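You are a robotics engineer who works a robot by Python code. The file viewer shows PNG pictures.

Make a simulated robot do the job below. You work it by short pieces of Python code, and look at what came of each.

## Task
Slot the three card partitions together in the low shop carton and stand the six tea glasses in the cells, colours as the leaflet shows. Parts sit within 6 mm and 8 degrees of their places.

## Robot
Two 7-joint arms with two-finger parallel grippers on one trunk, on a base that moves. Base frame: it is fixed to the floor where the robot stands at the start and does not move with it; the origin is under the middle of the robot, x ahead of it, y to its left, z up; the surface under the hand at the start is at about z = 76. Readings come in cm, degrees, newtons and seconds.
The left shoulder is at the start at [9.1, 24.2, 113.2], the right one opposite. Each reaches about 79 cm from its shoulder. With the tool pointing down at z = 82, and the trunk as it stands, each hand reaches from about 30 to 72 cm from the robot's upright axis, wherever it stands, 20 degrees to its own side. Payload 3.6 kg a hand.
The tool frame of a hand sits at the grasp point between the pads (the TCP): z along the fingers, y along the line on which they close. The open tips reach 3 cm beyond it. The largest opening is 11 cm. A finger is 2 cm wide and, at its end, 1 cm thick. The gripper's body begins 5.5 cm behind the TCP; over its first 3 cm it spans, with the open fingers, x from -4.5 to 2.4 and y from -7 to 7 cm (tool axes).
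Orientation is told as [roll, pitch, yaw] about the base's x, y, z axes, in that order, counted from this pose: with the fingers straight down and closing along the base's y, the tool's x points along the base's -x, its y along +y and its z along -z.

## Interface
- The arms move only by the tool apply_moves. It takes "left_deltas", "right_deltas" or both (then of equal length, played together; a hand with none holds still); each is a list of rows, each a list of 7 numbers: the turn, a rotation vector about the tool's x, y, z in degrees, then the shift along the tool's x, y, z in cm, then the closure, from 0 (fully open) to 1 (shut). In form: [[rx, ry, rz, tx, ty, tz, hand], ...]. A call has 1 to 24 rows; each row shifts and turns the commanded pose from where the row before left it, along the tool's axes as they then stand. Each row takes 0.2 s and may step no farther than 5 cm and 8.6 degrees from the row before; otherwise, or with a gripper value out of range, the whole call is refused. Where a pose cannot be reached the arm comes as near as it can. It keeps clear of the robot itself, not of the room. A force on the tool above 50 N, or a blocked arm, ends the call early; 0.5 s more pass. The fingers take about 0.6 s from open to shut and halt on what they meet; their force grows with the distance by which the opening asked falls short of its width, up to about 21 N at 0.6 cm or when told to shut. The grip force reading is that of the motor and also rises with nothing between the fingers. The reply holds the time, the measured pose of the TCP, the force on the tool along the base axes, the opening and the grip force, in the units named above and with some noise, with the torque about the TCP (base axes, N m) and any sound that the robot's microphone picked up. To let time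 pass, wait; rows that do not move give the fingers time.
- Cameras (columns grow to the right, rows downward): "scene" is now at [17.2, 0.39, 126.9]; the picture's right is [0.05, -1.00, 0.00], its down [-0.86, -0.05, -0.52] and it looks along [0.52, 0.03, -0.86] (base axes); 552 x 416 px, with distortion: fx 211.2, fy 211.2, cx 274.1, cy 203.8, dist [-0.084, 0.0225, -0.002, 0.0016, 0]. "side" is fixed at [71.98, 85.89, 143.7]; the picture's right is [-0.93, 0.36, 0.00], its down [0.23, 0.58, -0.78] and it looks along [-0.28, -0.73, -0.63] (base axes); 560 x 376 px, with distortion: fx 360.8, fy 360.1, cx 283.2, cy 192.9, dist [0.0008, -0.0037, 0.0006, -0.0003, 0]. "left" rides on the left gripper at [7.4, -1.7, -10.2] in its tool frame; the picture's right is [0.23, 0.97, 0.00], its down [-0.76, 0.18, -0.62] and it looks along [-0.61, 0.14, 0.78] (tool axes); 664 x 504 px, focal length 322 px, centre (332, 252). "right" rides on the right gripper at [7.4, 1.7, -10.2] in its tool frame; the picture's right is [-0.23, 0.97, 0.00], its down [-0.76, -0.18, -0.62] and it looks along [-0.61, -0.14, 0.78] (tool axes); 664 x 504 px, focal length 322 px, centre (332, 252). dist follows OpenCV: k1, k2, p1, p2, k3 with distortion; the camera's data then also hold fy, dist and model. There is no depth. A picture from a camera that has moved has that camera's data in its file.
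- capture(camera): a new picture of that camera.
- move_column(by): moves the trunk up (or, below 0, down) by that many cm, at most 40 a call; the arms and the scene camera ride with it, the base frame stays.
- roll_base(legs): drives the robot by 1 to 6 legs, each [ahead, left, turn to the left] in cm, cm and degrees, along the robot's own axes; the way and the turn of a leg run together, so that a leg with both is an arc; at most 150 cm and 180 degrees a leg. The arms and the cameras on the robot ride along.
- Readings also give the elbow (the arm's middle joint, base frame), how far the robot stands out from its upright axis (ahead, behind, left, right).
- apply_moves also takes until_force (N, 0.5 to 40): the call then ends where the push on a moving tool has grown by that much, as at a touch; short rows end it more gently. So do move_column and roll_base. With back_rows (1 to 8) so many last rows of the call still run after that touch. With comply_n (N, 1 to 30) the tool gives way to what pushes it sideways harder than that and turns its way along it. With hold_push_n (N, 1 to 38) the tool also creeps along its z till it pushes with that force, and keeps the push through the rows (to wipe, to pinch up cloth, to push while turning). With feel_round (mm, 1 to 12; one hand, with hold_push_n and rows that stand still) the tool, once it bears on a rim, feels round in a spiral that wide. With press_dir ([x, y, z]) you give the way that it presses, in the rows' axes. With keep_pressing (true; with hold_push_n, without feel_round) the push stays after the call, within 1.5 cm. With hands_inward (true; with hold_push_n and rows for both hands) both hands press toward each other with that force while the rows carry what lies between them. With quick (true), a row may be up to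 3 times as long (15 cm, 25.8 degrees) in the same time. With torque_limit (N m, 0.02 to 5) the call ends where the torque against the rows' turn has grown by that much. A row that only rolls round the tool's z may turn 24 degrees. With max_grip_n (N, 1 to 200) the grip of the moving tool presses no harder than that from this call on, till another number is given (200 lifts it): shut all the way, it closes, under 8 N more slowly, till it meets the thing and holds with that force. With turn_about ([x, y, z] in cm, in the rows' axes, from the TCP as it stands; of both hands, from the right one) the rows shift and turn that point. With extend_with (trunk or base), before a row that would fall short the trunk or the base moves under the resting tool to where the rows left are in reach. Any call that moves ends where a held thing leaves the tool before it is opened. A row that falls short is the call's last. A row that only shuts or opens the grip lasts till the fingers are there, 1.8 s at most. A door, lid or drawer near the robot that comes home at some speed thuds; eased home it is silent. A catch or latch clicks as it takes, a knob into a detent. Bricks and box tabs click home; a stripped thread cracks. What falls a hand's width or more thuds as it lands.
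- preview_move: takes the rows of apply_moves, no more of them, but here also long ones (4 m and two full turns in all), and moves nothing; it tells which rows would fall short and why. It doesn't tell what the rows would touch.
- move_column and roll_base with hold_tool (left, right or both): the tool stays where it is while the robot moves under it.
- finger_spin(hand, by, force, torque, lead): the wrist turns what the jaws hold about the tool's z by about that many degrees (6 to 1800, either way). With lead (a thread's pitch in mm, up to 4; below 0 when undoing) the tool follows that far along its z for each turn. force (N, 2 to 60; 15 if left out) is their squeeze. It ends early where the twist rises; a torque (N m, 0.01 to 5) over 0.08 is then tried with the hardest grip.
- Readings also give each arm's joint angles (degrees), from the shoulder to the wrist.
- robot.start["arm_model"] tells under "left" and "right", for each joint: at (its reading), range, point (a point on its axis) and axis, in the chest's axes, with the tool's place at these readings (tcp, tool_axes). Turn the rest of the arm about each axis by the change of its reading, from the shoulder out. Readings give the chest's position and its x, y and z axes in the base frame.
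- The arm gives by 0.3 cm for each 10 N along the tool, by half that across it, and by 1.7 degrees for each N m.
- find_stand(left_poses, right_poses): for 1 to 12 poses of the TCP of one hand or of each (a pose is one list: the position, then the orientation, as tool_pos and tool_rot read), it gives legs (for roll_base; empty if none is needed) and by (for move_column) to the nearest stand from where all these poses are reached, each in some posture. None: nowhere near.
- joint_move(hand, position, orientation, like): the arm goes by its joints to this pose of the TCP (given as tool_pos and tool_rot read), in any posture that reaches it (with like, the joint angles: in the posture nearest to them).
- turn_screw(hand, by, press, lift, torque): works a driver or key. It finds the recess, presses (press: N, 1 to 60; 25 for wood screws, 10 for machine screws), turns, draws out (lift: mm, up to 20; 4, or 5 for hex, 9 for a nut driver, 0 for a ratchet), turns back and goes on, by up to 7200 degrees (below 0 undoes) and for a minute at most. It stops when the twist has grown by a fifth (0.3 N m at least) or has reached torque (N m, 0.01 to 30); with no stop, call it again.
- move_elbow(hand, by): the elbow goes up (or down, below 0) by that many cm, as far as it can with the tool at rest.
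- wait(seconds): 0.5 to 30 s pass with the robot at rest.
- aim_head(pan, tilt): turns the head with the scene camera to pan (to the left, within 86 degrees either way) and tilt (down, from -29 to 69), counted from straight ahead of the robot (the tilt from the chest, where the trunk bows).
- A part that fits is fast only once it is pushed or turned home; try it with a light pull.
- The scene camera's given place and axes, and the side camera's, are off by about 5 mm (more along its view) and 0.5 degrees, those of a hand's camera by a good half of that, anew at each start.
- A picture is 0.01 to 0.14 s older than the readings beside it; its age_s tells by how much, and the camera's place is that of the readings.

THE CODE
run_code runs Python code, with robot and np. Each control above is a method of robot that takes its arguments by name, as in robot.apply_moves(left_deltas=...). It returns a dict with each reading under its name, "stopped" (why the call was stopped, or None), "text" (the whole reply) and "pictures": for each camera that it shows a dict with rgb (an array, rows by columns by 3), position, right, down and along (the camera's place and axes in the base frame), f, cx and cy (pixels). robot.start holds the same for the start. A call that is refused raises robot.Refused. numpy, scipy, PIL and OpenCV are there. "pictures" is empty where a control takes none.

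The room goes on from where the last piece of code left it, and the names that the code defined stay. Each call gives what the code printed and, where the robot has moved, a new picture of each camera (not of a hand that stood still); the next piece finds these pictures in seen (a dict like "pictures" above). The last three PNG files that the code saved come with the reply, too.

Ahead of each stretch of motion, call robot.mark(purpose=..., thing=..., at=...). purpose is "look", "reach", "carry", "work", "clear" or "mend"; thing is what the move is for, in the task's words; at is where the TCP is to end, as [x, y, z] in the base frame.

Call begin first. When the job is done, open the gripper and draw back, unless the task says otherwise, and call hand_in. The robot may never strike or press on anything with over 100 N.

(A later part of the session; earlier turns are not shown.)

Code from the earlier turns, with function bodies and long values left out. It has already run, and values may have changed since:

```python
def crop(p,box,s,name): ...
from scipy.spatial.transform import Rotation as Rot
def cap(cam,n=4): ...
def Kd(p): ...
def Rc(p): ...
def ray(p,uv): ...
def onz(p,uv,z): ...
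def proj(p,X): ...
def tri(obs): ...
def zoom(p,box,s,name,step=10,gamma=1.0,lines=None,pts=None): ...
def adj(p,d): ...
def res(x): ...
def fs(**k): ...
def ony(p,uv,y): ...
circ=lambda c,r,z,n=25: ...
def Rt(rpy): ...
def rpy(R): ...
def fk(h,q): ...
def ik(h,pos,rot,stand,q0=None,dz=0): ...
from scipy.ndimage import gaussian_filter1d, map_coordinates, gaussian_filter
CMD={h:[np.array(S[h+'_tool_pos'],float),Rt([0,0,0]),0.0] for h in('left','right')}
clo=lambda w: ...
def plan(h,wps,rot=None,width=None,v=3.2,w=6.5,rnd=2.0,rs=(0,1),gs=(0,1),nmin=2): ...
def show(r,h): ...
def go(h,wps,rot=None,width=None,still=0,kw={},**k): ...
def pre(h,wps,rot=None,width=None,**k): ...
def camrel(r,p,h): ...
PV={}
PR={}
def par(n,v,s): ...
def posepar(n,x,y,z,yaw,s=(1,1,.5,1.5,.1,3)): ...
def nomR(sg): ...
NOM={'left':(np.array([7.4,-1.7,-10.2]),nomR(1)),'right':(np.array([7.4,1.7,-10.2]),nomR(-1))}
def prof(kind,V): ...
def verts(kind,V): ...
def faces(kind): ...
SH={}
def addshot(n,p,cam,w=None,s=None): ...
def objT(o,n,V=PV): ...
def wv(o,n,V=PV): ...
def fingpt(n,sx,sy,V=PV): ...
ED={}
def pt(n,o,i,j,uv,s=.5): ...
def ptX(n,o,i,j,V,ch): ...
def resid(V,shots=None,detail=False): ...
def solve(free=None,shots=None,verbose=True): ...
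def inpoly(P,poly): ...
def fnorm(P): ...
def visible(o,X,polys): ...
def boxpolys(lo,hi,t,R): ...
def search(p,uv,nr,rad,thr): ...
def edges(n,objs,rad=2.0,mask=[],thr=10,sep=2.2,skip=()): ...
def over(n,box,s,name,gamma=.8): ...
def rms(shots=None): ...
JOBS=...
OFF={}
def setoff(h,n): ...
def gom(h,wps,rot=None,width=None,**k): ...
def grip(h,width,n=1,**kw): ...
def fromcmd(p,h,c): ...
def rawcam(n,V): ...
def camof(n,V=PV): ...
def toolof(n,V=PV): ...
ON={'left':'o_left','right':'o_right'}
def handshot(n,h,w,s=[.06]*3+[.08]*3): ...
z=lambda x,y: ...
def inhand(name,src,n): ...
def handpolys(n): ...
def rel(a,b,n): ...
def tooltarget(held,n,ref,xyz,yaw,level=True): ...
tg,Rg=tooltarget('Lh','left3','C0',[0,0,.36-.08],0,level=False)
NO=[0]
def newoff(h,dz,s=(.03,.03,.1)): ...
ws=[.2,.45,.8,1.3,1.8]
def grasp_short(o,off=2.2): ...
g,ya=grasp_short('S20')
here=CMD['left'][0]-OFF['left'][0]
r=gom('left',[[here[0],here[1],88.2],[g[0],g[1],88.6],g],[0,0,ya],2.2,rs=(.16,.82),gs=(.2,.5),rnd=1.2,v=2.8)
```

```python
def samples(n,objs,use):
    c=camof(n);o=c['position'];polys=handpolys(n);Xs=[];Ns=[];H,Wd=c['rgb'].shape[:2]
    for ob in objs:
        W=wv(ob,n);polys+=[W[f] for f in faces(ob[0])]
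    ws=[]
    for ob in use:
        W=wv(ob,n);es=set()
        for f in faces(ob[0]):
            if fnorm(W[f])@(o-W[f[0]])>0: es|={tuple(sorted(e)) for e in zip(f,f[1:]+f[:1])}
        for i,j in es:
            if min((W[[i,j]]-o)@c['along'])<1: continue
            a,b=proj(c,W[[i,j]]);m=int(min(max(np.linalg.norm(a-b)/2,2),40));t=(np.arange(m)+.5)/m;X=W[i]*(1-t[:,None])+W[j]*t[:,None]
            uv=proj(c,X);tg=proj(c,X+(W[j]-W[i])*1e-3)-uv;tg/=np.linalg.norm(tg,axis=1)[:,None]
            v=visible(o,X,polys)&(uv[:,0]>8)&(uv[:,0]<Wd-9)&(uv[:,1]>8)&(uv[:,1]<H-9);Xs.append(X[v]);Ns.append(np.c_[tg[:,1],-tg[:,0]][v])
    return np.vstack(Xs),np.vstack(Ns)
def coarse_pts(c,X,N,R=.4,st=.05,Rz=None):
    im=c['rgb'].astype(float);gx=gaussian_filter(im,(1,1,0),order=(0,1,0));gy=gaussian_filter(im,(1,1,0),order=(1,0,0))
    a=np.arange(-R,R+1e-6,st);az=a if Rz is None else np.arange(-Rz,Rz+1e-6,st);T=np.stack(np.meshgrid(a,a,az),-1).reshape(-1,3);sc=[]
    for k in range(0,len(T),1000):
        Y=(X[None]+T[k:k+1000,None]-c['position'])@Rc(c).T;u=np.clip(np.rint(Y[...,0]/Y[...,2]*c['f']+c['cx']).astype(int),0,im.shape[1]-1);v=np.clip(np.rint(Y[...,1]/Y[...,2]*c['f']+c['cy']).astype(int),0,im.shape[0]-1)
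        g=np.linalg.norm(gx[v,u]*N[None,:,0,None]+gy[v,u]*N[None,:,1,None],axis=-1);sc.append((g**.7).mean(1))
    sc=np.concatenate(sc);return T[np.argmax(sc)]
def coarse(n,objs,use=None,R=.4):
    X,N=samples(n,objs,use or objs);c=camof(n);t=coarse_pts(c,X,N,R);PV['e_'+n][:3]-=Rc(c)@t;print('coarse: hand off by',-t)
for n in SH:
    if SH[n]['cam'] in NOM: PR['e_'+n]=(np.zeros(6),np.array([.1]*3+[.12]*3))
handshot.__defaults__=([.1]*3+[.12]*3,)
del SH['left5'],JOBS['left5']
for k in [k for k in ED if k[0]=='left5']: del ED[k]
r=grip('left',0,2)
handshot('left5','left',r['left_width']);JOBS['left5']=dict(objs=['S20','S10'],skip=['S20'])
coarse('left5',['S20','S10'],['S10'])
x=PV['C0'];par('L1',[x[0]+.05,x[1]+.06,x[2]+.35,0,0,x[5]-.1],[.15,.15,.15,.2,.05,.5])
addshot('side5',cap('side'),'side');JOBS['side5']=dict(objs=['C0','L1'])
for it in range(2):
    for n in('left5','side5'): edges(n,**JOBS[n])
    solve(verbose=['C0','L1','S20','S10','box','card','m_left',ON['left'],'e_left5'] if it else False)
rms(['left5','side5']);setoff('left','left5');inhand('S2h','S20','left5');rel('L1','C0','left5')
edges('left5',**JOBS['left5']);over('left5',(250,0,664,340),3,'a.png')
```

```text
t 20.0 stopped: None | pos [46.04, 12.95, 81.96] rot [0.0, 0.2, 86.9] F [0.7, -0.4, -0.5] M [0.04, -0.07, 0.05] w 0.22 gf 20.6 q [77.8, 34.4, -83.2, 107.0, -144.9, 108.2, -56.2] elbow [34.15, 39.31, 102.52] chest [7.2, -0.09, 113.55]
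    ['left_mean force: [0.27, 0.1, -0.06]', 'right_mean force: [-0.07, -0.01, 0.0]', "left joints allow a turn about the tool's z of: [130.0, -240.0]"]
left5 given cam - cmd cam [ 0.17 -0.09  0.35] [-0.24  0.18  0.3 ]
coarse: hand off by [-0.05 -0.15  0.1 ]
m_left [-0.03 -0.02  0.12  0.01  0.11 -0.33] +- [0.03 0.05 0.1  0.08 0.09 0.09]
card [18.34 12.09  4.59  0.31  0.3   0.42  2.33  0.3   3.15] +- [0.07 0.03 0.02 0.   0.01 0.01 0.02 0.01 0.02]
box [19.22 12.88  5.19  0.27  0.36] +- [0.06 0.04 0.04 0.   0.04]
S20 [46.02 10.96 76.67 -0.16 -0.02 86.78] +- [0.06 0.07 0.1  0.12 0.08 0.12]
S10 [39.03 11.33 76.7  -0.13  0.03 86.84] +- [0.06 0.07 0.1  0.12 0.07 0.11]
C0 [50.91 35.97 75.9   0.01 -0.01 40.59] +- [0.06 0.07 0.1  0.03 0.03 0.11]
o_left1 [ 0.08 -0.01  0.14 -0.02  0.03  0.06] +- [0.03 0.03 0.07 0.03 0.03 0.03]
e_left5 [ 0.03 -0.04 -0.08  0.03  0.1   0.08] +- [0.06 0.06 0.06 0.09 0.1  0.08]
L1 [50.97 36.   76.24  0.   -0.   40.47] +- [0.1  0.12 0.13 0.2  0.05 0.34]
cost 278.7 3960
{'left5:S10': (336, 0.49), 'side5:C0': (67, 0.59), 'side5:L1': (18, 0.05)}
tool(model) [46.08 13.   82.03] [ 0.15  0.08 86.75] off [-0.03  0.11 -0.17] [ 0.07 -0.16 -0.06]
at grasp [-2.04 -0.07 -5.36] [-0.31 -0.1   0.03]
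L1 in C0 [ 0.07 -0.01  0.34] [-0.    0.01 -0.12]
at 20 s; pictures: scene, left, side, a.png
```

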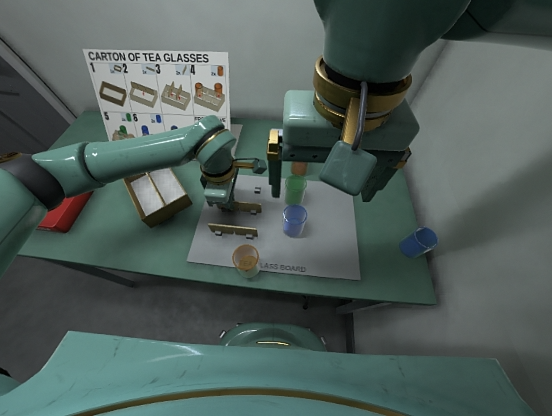

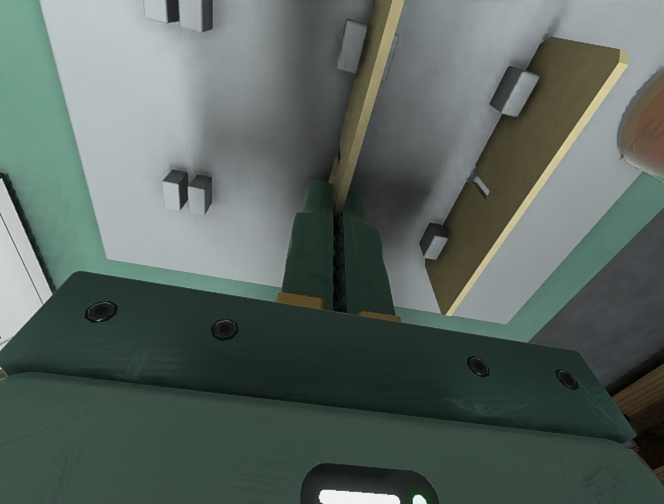

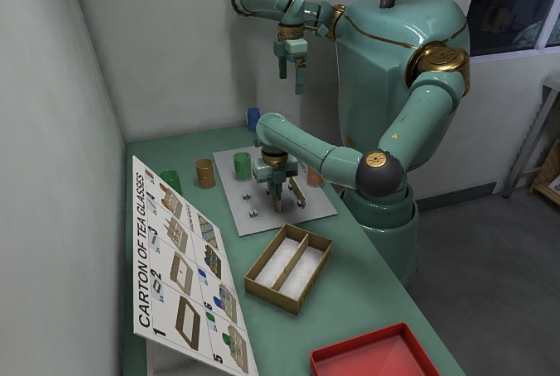

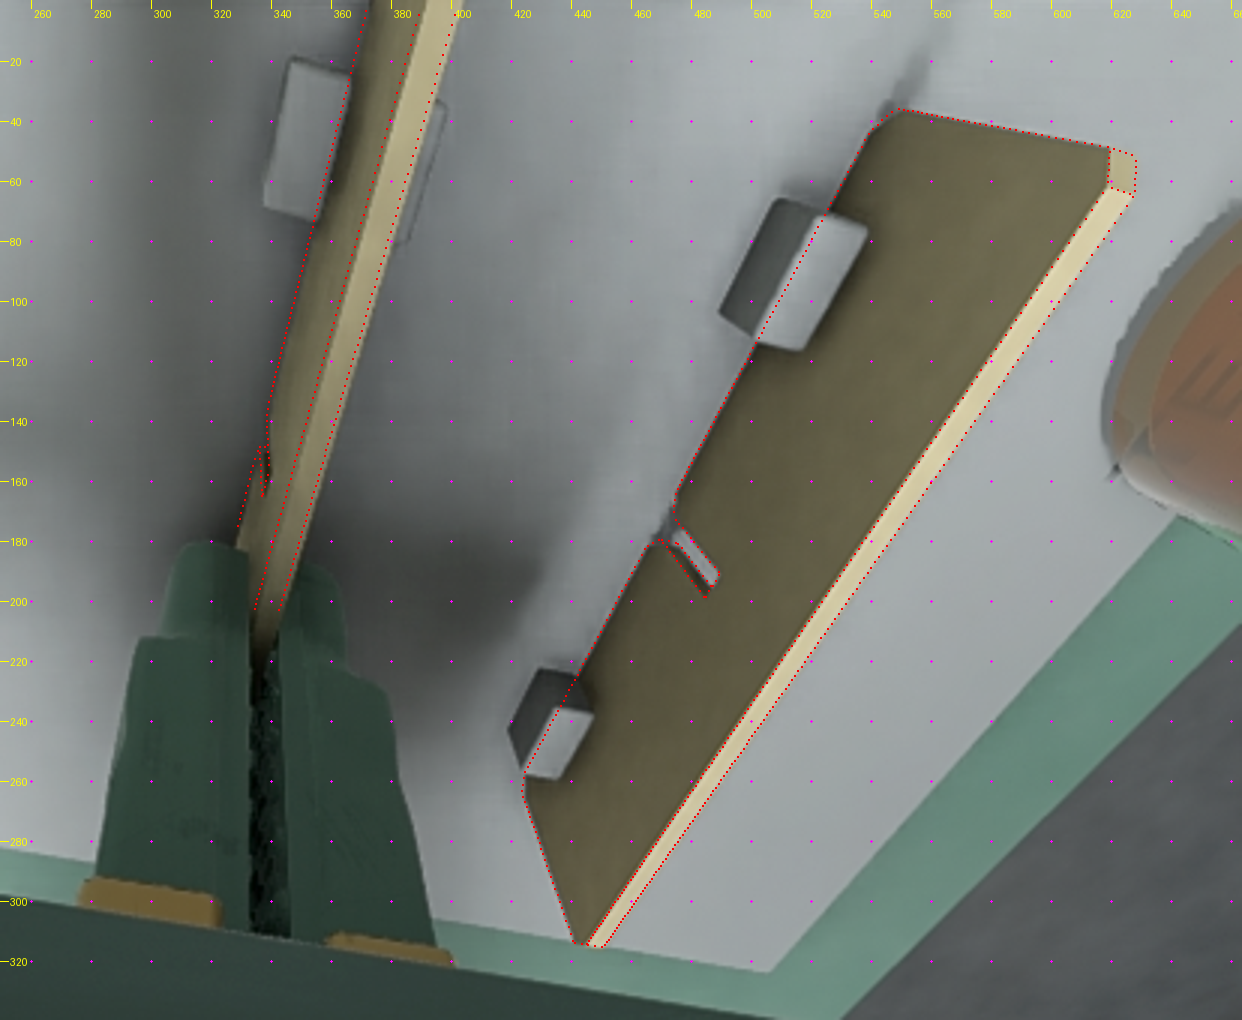

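```python
tg,Rg=tooltarget('S2h','left5','L1',[3.15,0,5.7],90,level=False);ya=rpy(Rg)[2];print(tg,rpy(Rg))
OFF['left']=(-PV[ON['left']][:3],Rot.from_euler('z',-.05,degrees=True).as_matrix())
here=CMD['left'][0]-OFF['left'][0]
robot.mark(purpose='carry',thing='first short card partition',at=[tg[0],tg[1],81.6])
r=gom('left',[[here[0],here[1],89.5],[tg[0]-.3,tg[1]-1.5,90],tg],[0,0,ya],rs=(.15,.9),rnd=1.5,v=3.2)
handshot('left6','left',r['left_width']);JOBS['left6']=dict(objs=['S2h','C0','L1'])
coarse('left6',['S2h','C0','L1'],['C0','L1'])
for it in range(2):
    edges('left6',**JOBS['left6'])
    solve(verbose=['C0','L1','S2h','box','card','m_left',ON['left'],'e_left6'] if it else False)
rms(['left6']);setoff('left','left6');rel('L1','C0','left6');rel('S2h','L1','left6');rel('S2h','C0','left6')
edges('left6',**JOBS['left6']);over('left6',(180,0,620,300),3,'a.png')
```

```text
[52.05 39.61 87.29] [  0.15   0.08 130.47]
14 rows; cmd [51.97 39.62 87.15] [  0.     0.   130.42]
t 23.2 stopped: None | pos [51.93, 39.54, 87.09] rot [0.1, -0.2, 131.0] F [-0.1, -0.1, 0.5] M [-0.02, 0.01, -0.02] w 0.26 gf 21.4 q [79.4, 62.3, -72.3, 91.6, -134.2, 107.2, -55.5] elbow [25.13, 50.66, 107.6] chest [7.17, -0.02, 113.49]
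    ["left joints allow a turn about the tool's z of: [120.0, -240.0]"]
left6 given cam - cmd cam [0.03 0.15 0.12] [0.01 0.16 0.52]
coarse: hand off by [ 0.05  0.15 -0.1 ]
m_left [-0.03 -0.05  0.15 -0.02  0.13 -0.35] +- [0.02 0.04 0.08 0.07 0.07 0.07]
card [18.38 12.09  4.59  0.31  0.3   0.42  2.33  0.31  3.14] +- [0.06 0.03 0.02 0.   0.01 0.01 0.02 0.01 0.02]
box [19.19 12.86  5.19  0.27  0.37] +- [0.05 0.03 0.04 0.   0.04]
C0 [50.91 35.92 75.86  0.01 -0.02 40.54] +- [0.05 0.06 0.09 0.03 0.03 0.09]
o_left1 [ 0.08 -0.    0.12 -0.02  0.04  0.06] +- [0.03 0.03 0.07 0.03 0.03 0.03]
L1 [50.95 35.95 76.35 -0.07  0.   40.48] +- [0.06 0.06 0.09 0.11 0.05 0.1 ]
S2h [-2.02 -0.   -5.35  0.01 -0.09 -0.02] +- [0.04 0.01 0.05 0.09 0.29 0.1 ]
e_left6 [-0.12  0.01  0.07 -0.07  0.13 -0.16] +- [0.06 0.06 0.06 0.08 0.07 0.07]
cost 303.9 5235
{'left6:S2h': (159, 0.13), 'left6:C0': (816, 0.17), 'left6:L1': (286, 0.1)}
tool(model) [52.05 39.72 87.23] [  0.06  -0.07 130.68] off [-0.08 -0.1  -0.08] [-0.02 -0.1  -0.27]
L1 in C0 [ 0.05 -0.    0.49] [-0.08  0.02 -0.06]
S2h in L1 [3.29 0.14 5.53] [ 0.07 -0.24 90.19]
S2h in C0 [3.34 0.14 6.01] [ 0.08 -0.16 90.13]
at 23 s; pictures: scene, left, side, a.png
```

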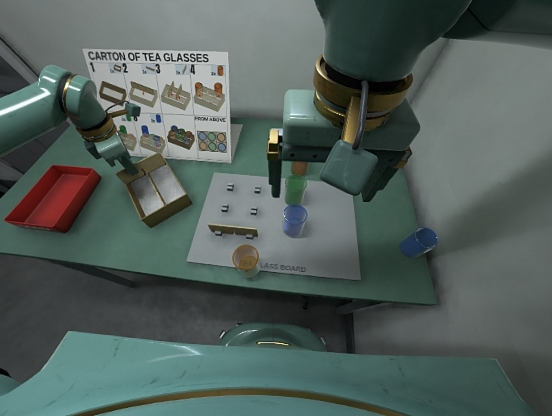

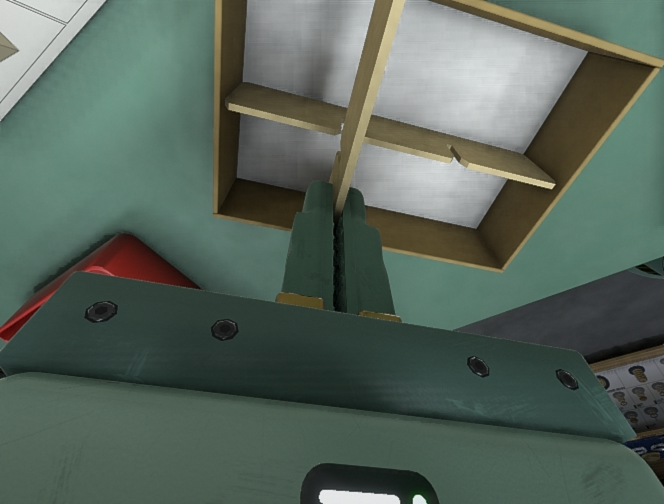

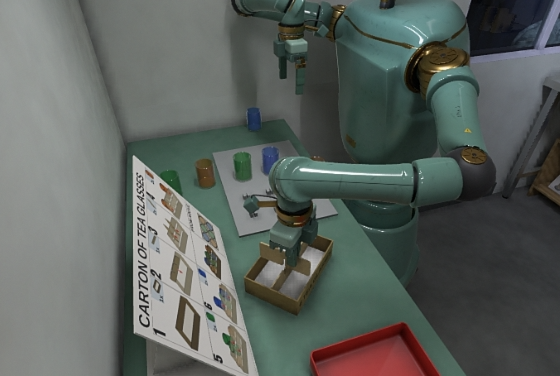

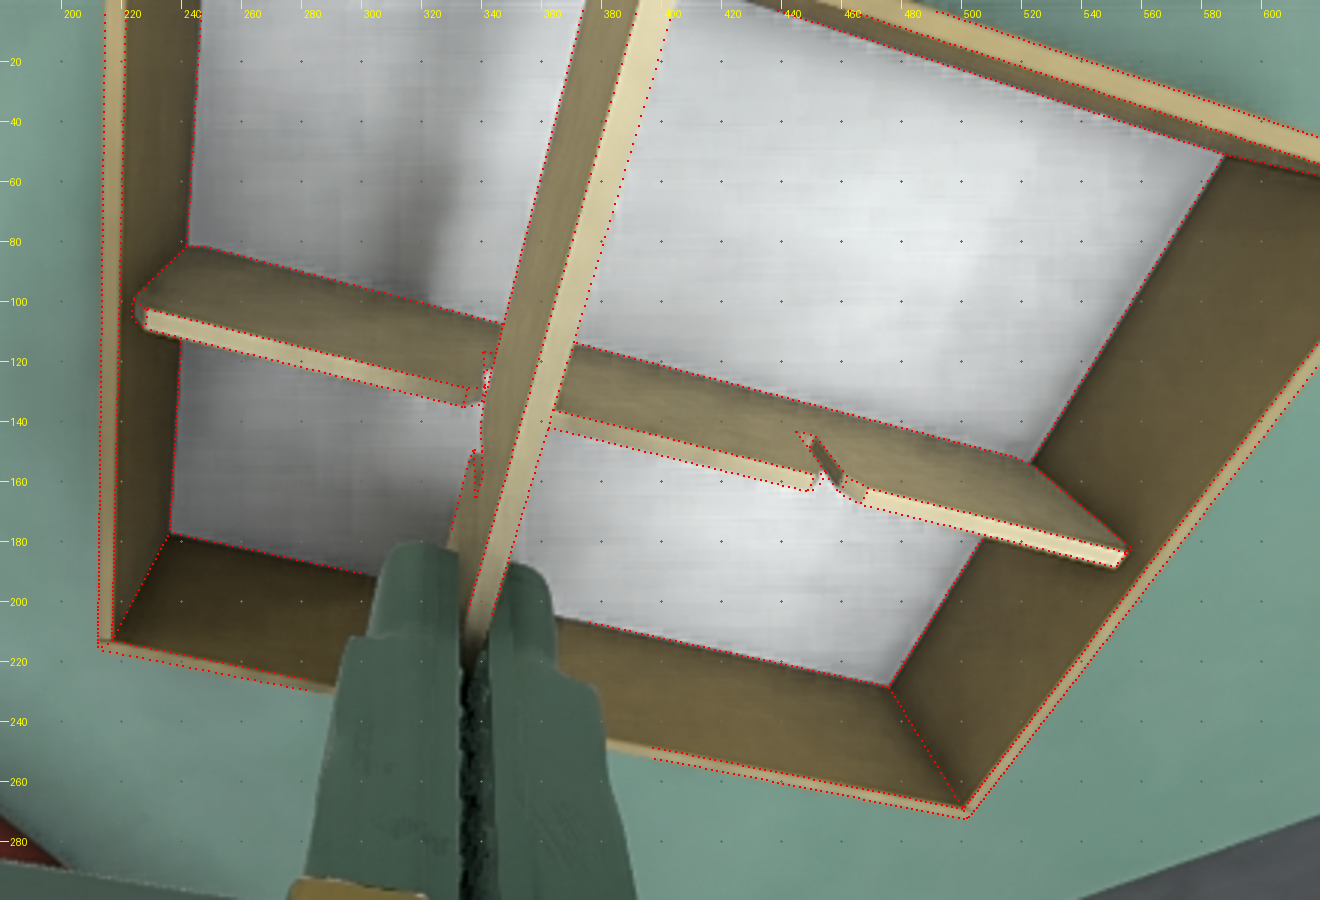

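```python
tg,Rg=tooltarget('S2h','left6','L1',[3.16,0.02,-.12],90,level=False);print(tg,rpy(Rg))
robot.mark(purpose='carry',thing='first short card partition',at=list(tg))
r=gom('left',[[tg[0],tg[1],86.6],tg],Rg,v=.5,rnd=.15,still=3,kw=dict(until_force=4))
print(r['left_tool_pos'][2]-CMD['left'][0][2])
```

```text
[52.04 39.54 81.59] [  0.06  -0.07 130.49]
18 rows; cmd [51.96 39.45 81.51] [ -0.    -0.   130.22]
t 27.0 stopped: None | pos [51.77, 39.3, 81.69] rot [0.1, -0.1, 130.5] F [-0.5, 0.2, 0.4] M [0.0, -0.02, 0.02] w 0.26 gf 21.5 q [72.8, 60.1, -72.4, 88.7, -134.1, 99.0, -52.7] elbow [25.16, 49.88, 105.41] chest [7.17, -0.02, 113.49]
    ['left_mean force: [-0.33, -0.26, -0.02]', 'right_mean force: [0.1, 0.26, 0.22]', "left joints allow a turn about the tool's z of: [120.0, -240.0]"]
0.18247814536906048
at 27 s; pictures: scene, left, side
```

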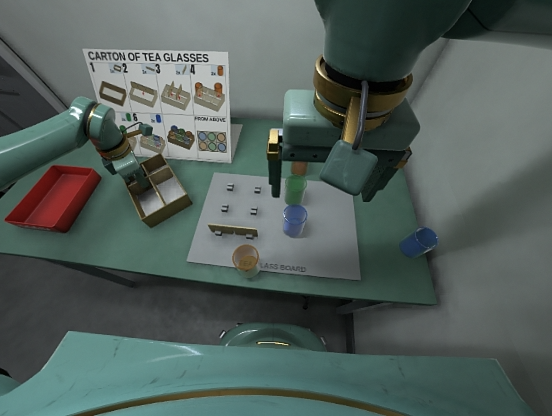

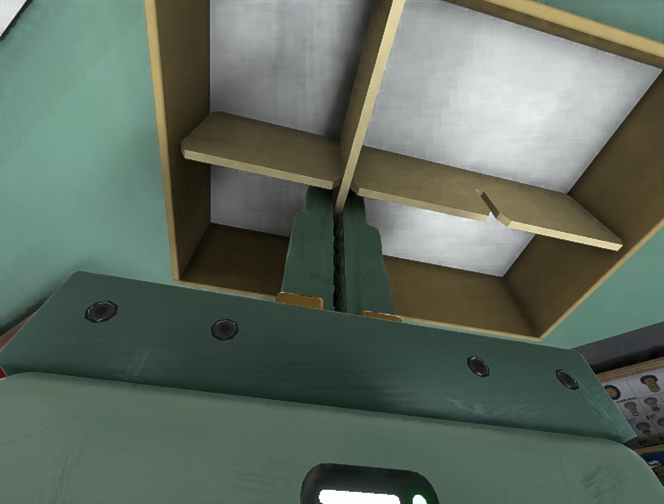

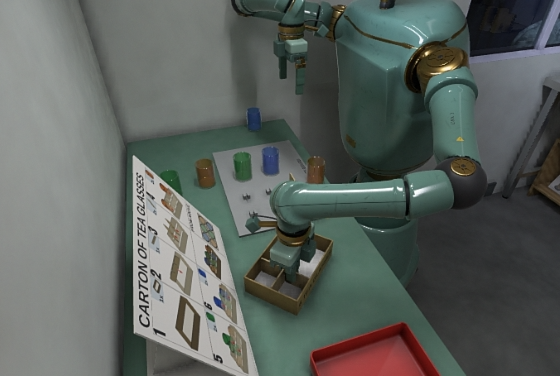

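```python
def clone(new,old,s): par(new,PV[old],s)
handshot('left7','left',r['left_width']);clone('L2','L1',[.15,.15,.1,1,.05,1.]);JOBS['left7']=dict(objs=['S2h','C0','L2'])
coarse('left7',['S2h','C0','L2'],['C0'])
for it in range(3):
    edges('left7',**JOBS['left7'],rad=3)
    solve(['e_left7','L2'],['left7'],verbose=['L2','e_left7'] if it==2 else False)
rms(['left7']);setoff('left','left7');rel('L2','C0','left7');rel('S2h','L2','left7');rel('S2h','C0','left7')
edges('left7',**JOBS['left7']);over('left7',(140,0,664,345),3,'a.png')
```

```text
left7 given cam - cmd cam [ 0.02 -0.1   0.32] [-0.    0.16  0.1 ]
coarse: hand off by [-0.05  0.05  0.05]
e_left7 [-0.    0.08 -0.01 -0.08  0.03 -0.06] +- [0.01 0.01 0.01 0.04 0.04 0.03]
L2 [50.87 35.86 76.35 -0.14  0.01 40.5 ] +- [0.01 0.01 0.01 0.09 0.04 0.03]
cost 49.8 1372
{'left7:S2h': (136, 0.13), 'left7:C0': (807, 0.25), 'left7:L2': (417, 0.17)}
tool(model) [51.97 39.47 81.69] [  0.05  -0.09 130.35] off [-0.01 -0.02 -0.19] [-0.04 -0.1  -0.13]
L2 in C0 [-0.07 -0.02  0.49] [-0.15  0.03 -0.03]
S2h in L2 [ 3.17  0.02 -0.01] [ 0.04 -0.33 89.83]
S2h in C0 [ 3.11 -0.    0.48] [ 0.07 -0.18 89.8 ]
at 27 s; pictures: a.png
```

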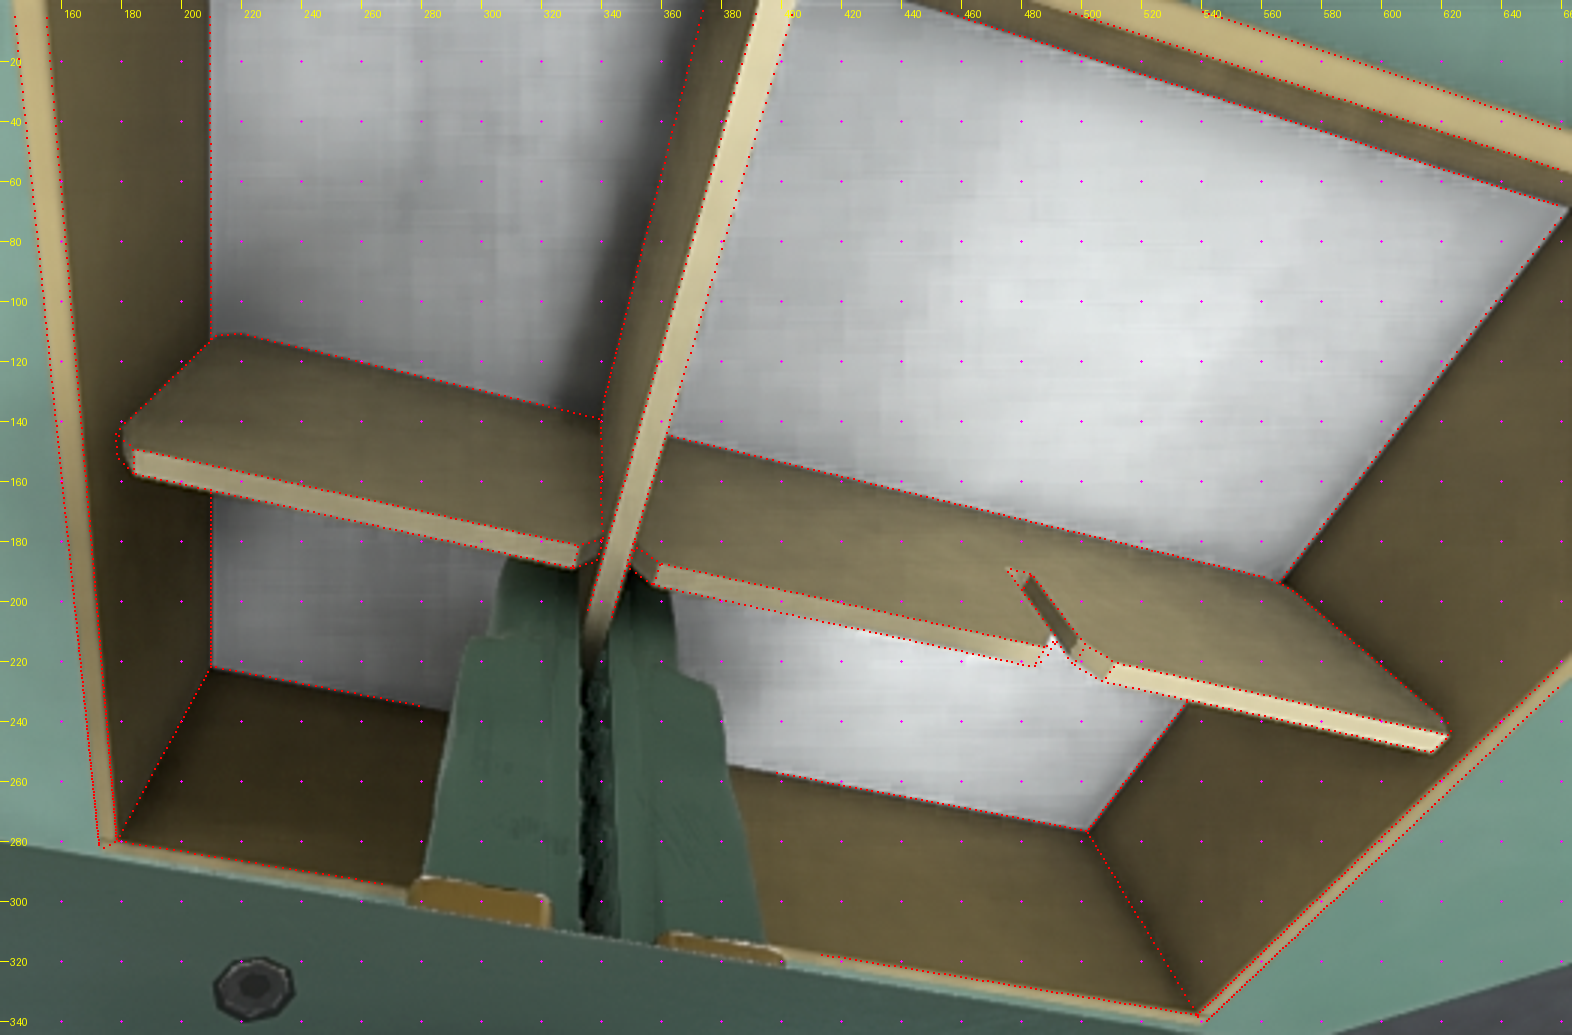

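```python
OFF['left']=(-PV[ON['left']][:3],Rot.from_euler('z',-.07,degrees=True).as_matrix())
here=CMD['left'][0]-OFF['left'][0]
robot.mark(purpose='clear',thing='first short card partition',at=[here[0],here[1],86.5])
r=robot.apply_moves(left_deltas=[[0]*6+[clo(w)] for w in [.5,1.1,1.8]]);CMD['left'][2]=clo(1.8);show(r,'left')
g,ya=grasp_short('S10',2.3)
robot.mark(purpose='reach',thing='second short card partition',at=list(g))
r=gom('left',[[here[0],here[1],88.0],[g[0],g[1],88.2],g-[.04,0,0]],[0,0,ya],2.2,rs=(.16,.82),gs=(.2,.5),rnd=1.2,v=2.8)
handshot('left8','left',r['left_width']);JOBS['left8']=dict(objs=['S10'])
coarse('left8',['S10'],R=.25)
edges('left8',**JOBS['left8']);over('left8',(200,0,500,340),4,'a.png')
```

```text
t 28.3 stopped: None | pos [51.76, 39.34, 81.65] rot [0.2, -0.2, 130.5] F [-0.3, 0.5, 0.5] M [0.0, 0.03, 0.01] w 1.83 gf 0.0 q [72.8, 60.1, -72.4, 88.5, -134.0, 99.0, -52.8] elbow [25.16, 49.88, 105.41] chest [7.17, -0.02, 113.49]
    ['left_mean force: [-0.07, -0.03, 0.04]', 'right_mean force: [0.0, -0.06, -0.22]', "left joints allow a turn about the tool's z of: [120.0, -240.0]"]
19 rows; cmd [39.03 13.61 81.84] [ 0.    0.   86.77]
t 32.4 stopped: None | pos [39.09, 13.63, 82.07] rot [-0.1, 0.0, 87.1] F [0.0, -0.6, -0.2] M [0.03, 0.03, -0.06] w 2.14 gf 0.1 q [75.5, 39.5, -85.3, 122.9, -149.0, 110.4, -46.2] elbow [32.45, 41.72, 101.96] chest [7.17, -0.04, 113.49]
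    ["left joints allow a turn about the tool's z of: [160.0, -230.0]"]
left8 given cam - cmd cam [ 0.11 -0.06  0.4 ] [ 0.1  -0.04  0.51]
coarse: hand off by [0.   0.1  0.25]
at 32 s; pictures: scene, left, side, a.png
```

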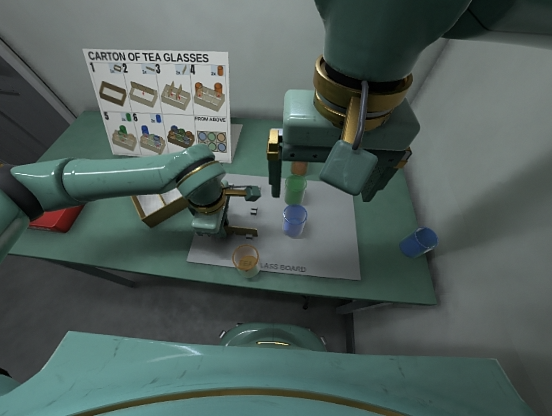

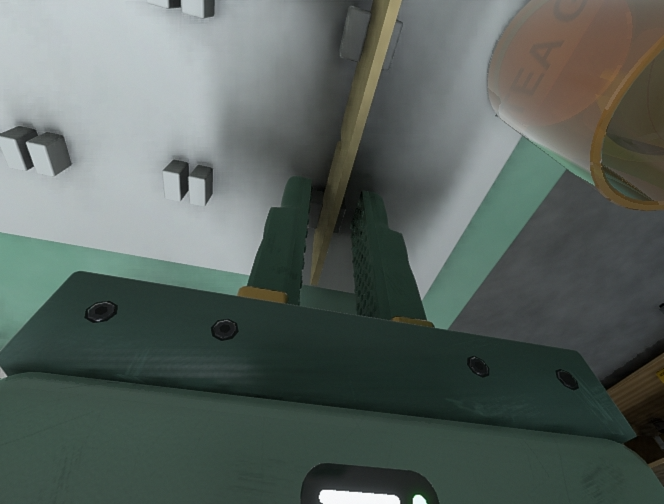

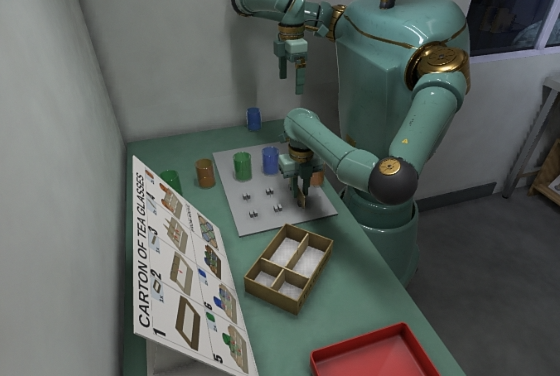

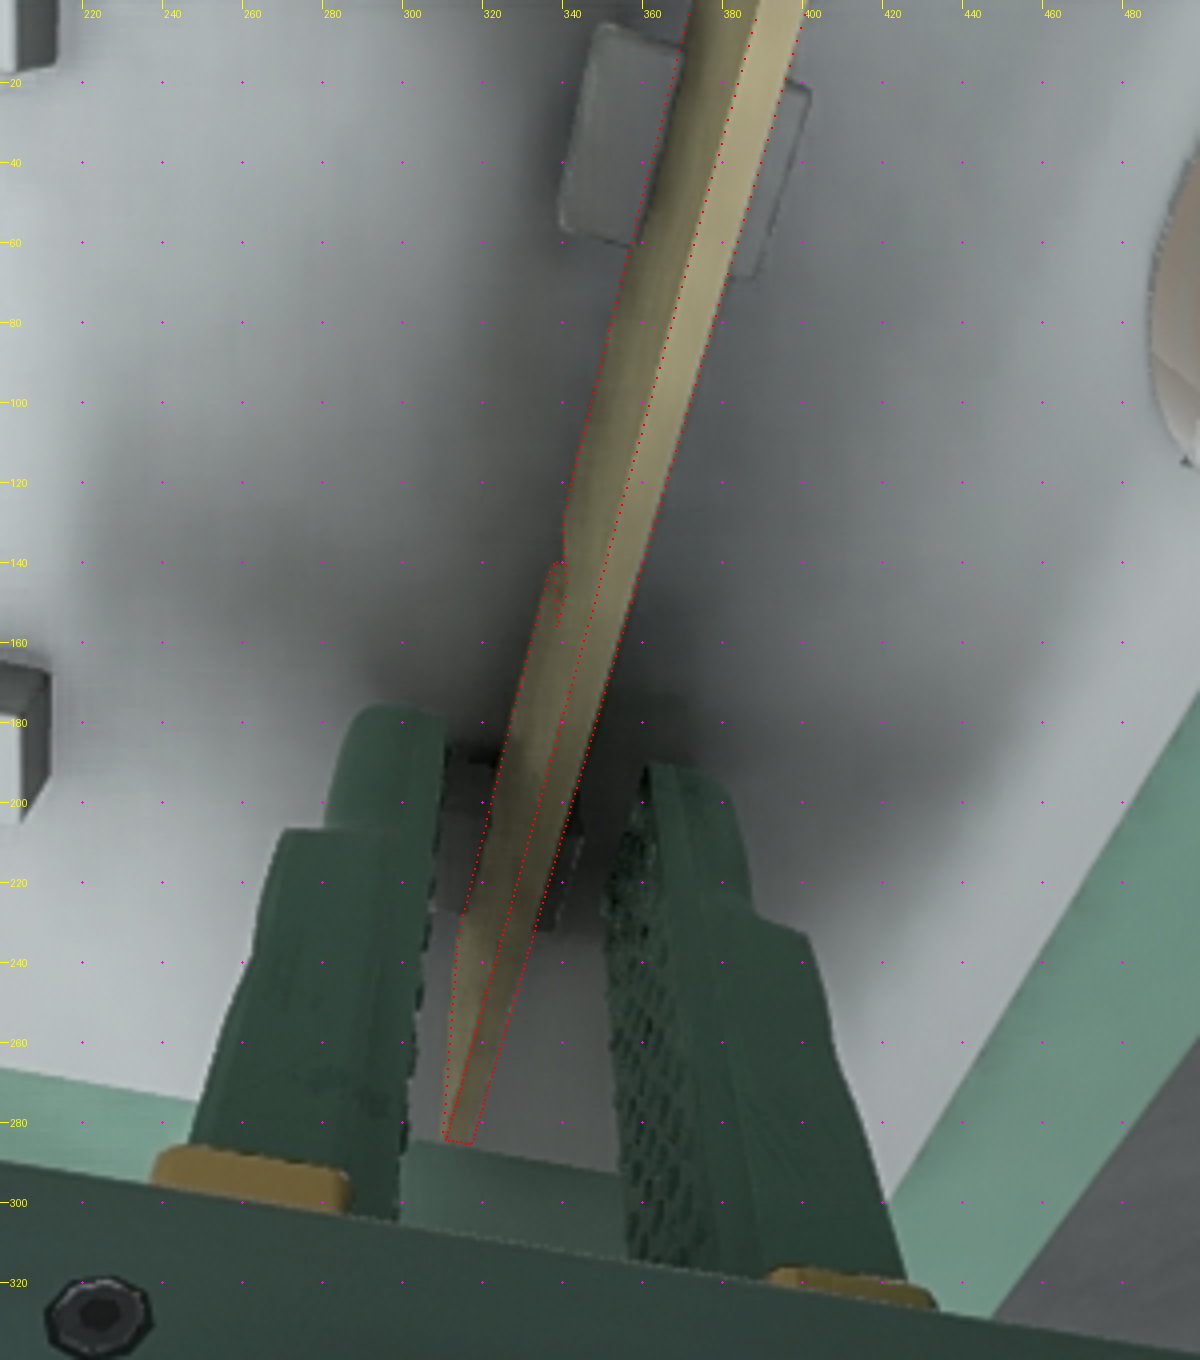

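```python
zoom(SH['left8']['p'],(0,115,230,215),6,'a.png',gamma=.8)
zoom(SH['left5']['p'],(150,160,230,225),10,'b.png',gamma=.8)
zoom(SH['left2']['p'],(395,240,445,295),12,'c.png',gamma=.8)
```

```text
at 32 s; pictures: a.png, b.png, c.png
```

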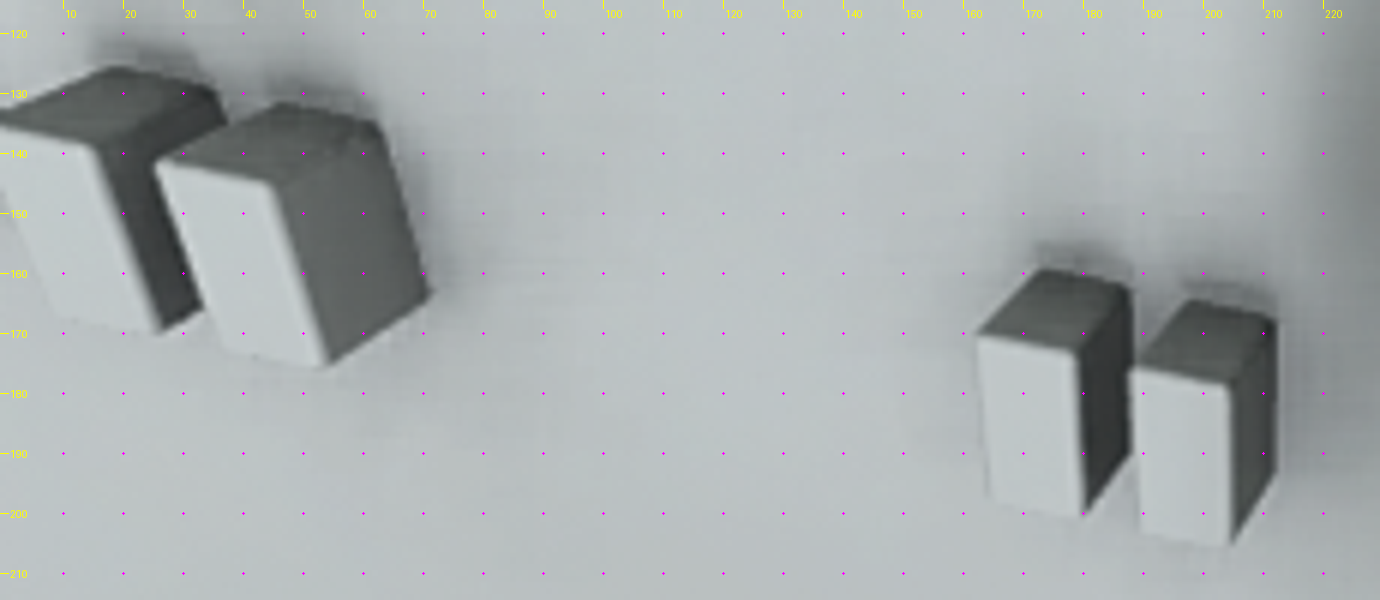

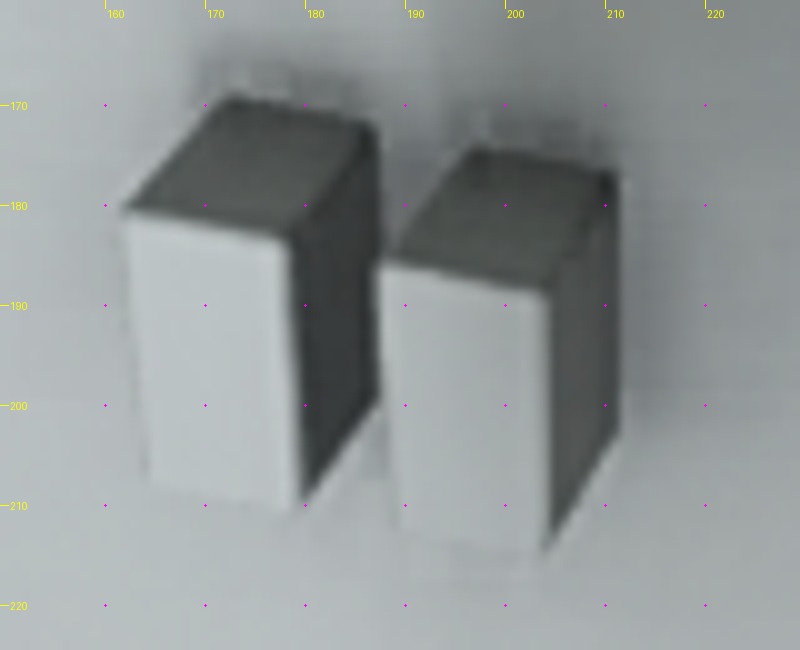

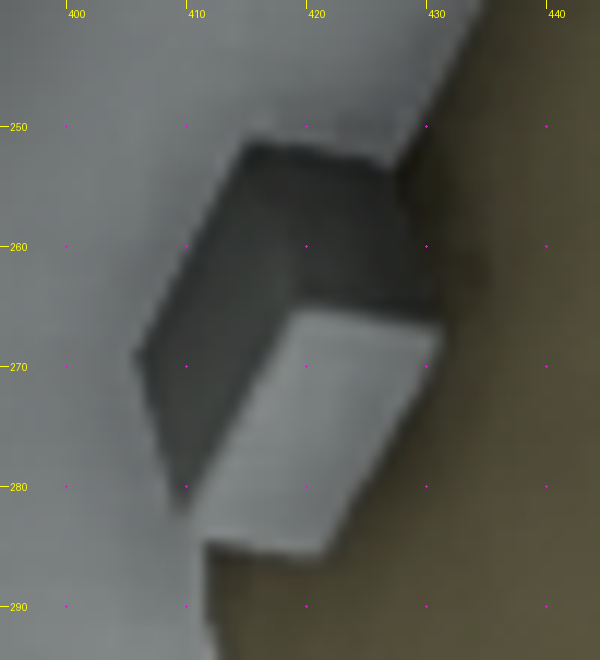

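```python
LM=[('left5',(204.3,188.4),(45,144.8)),('left5',(204,215),(53.7,175.7)),('left5',(211.5,176.7),(62.6,134.7)),('left5',(178.3,183.2),(15,138.7)),
('left2',(419,264.7),(162,170.2)),('left2',(431.8,266.6),(178.7,172.9)),('left2',(421.3,286),(179.8,200.8)),('left2',(415,250.8),(173,159))]
for i,(n,a,b) in enumerate(LM):
    X,e=tri([(camof(n),a),(camof('left8'),b)]);k='Bh%d'%i;par(k,X,1);pt(n,k,0,0,a);pt('left8',k,0,0,b)
    if i in(2,7): par(k,[X[0],X[1],76.68],[1,1,.04])
pt('left8','S10',10,24,(314,286),1)
for it in range(2):
    edges('left8',**JOBS['left8']);solve(['e_left8']+['Bh%d'%i for i in range(8)],['left8','left5','left2'],verbose=['e_left8','Bh0','Bh2','Bh4','Bh7'] if it else False)
rms(['left8']);print(toolof('left8')[0]);inhand('S1h','S10','left8')
r=grip('left',0,2)
tg,Rg=tooltarget('S1h','left8','L2',[-3.22,-.07,5.7],90,level=False);ya=rpy(Rg)[2];print(tg,rpy(Rg))
here=CMD['left'][0]-OFF['left'][0]
robot.mark(purpose='carry',thing='second short card partition',at=[tg[0],tg[1],81.7])
r=gom('left',[[here[0],here[1],89.3],[tg[0]-.3,tg[1]-1.5,90],tg],[0,0,ya],rs=(.15,.9),rnd=1.5,v=3.2)
handshot('left9','left',r['left_width'])
t,R=objT('S2h','left7');par('S21',[*t,0,0,Rot.from_matrix(R).as_euler('xyz',degrees=True)[2]],[.1,.1,.08,1,.1,.7]);clone('L3','L2',[.1,.1,.05,1,.05,.7])
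JOBS['left9']=dict(objs=['S1h','C0','L3','S21'])
coarse('left9',JOBS['left9']['objs'],['C0'])
for it in range(2):
    edges('left9',**JOBS['left9'])
    solve(['e_left9','L3','S21','S1h'],['left9'],verbose=['L3','S1h','S21','e_left9'] if it else False)
rms(['left9']);setoff('left','left9');rel('L3','C0','left9');rel('S21','C0','left9');rel('S1h','L3','left9');rel('S1h','C0','left9')
edges('left9',**JOBS['left9']);over('left9',(60,0,520,300),3,'a.png')
```

```text
e_left8 [ 0.05  0.23 -0.05 -0.   -0.13 -0.32] +- [0.02 0.03 0.04 0.11 0.06 0.05]
Bh0 [52.18 13.84 77.95] +- [0.05 0.05 0.09]
Bh2 [52.21 13.82 76.69] +- [0.03 0.03 0.04]
Bh4 [47.18 14.14 77.92] +- [0.02 0.03 0.04]
Bh7 [47.15 14.11 76.66] +- [0.02 0.03 0.03]
cost 118.8 1037
{'left8:pts': (9, 0.26), 'left8:S10': (203, 0.36)}
[39.06 13.74 82.14]
at grasp [-2.44 -0.07 -5.48] [ 0.14  0.07 -0.16]
t 33.6 stopped: None | pos [39.05, 13.61, 82.23] rot [-0.1, 0.0, 86.9] F [1.5, 1.3, 0.2] M [0.01, -0.08, 0.03] w 0.2 gf 20.5 q [75.6, 39.6, -85.4, 123.0, -149.0, 110.5, -46.3] elbow [32.52, 41.49, 102.38] chest [7.19, -0.03, 113.49]
    ['left_mean force: [0.51, 0.02, -0.04]', 'right_mean force: [0.15, -0.13, 0.03]', "left joints allow a turn about the tool's z of: [160.0, -230.0]"]
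[46.86 35.56 87.53] [ -0.25  -0.05 130.5 ]
13 rows; cmd [46.78 35.57 87.41] [  0.     0.   130.43]
t 36.7 stopped: None | pos [46.72, 35.51, 87.61] rot [0.2, -0.1, 130.3] F [0.9, -0.6, 0.0] M [0.01, 0.01, 0.0] w 0.21 gf 21.5 q [75.9, 66.8, -70.5, 108.3, -135.2, 108.5, -44.5] elbow [22.95, 52.1, 107.75] chest [7.14, -0.02, 113.53]
    ["left joints allow a turn about the tool's z of: [130.0, -230.0]"]
left9 given cam - cmd cam [ 0.09 -0.09  0.36] [ 0.01  0.32 -0.16]
coarse: hand off by [-0.1   0.15  0.1 ]
e_left9 [-0.08  0.13 -0.03 -0.19 -0.02  0.22] +- [0.03 0.02 0.01 0.05 0.05 0.04]
L3 [50.85 35.85 76.37 -0.13  0.01 40.49] +- [0.01 0.01 0.02 0.11 0.05 0.03]
S21 [ 53.28  37.93  76.35  -0.21  -0.   130.4 ] +- [0.01 0.03 0.06 0.12 0.1  0.07]
S1h [-2.41 -0.   -5.47 -0.02  0.07 -0.01] +- [0.03 0.01 0.04 0.07 0.29 0.07]
cost 34.6 1317
{'left9:S1h': (162, 0.11), 'left9:C0': (641, 0.24), 'left9:L3': (303, 0.09), 'left9:S21': (187, 0.12)}
tool(model) [46.8  35.68 87.66] [  0.21  -0.16 130.31] off [-0.03 -0.12 -0.25] [ 0.01 -0.26  0.12]
L3 in C0 [-0.1  -0.01  0.51] [-0.14  0.02 -0.04]
S21 in C0 [ 3.11 -0.01  0.48] [-0.19  0.01 89.86]
S1h in L3 [-3.21  0.09  5.82] [ 0.18 -0.22 89.81]
S1h in C0 [-3.3   0.1   6.32] [ 0.2  -0.08 89.77]
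at 37 s; pictures: scene, left, side, a.png
```

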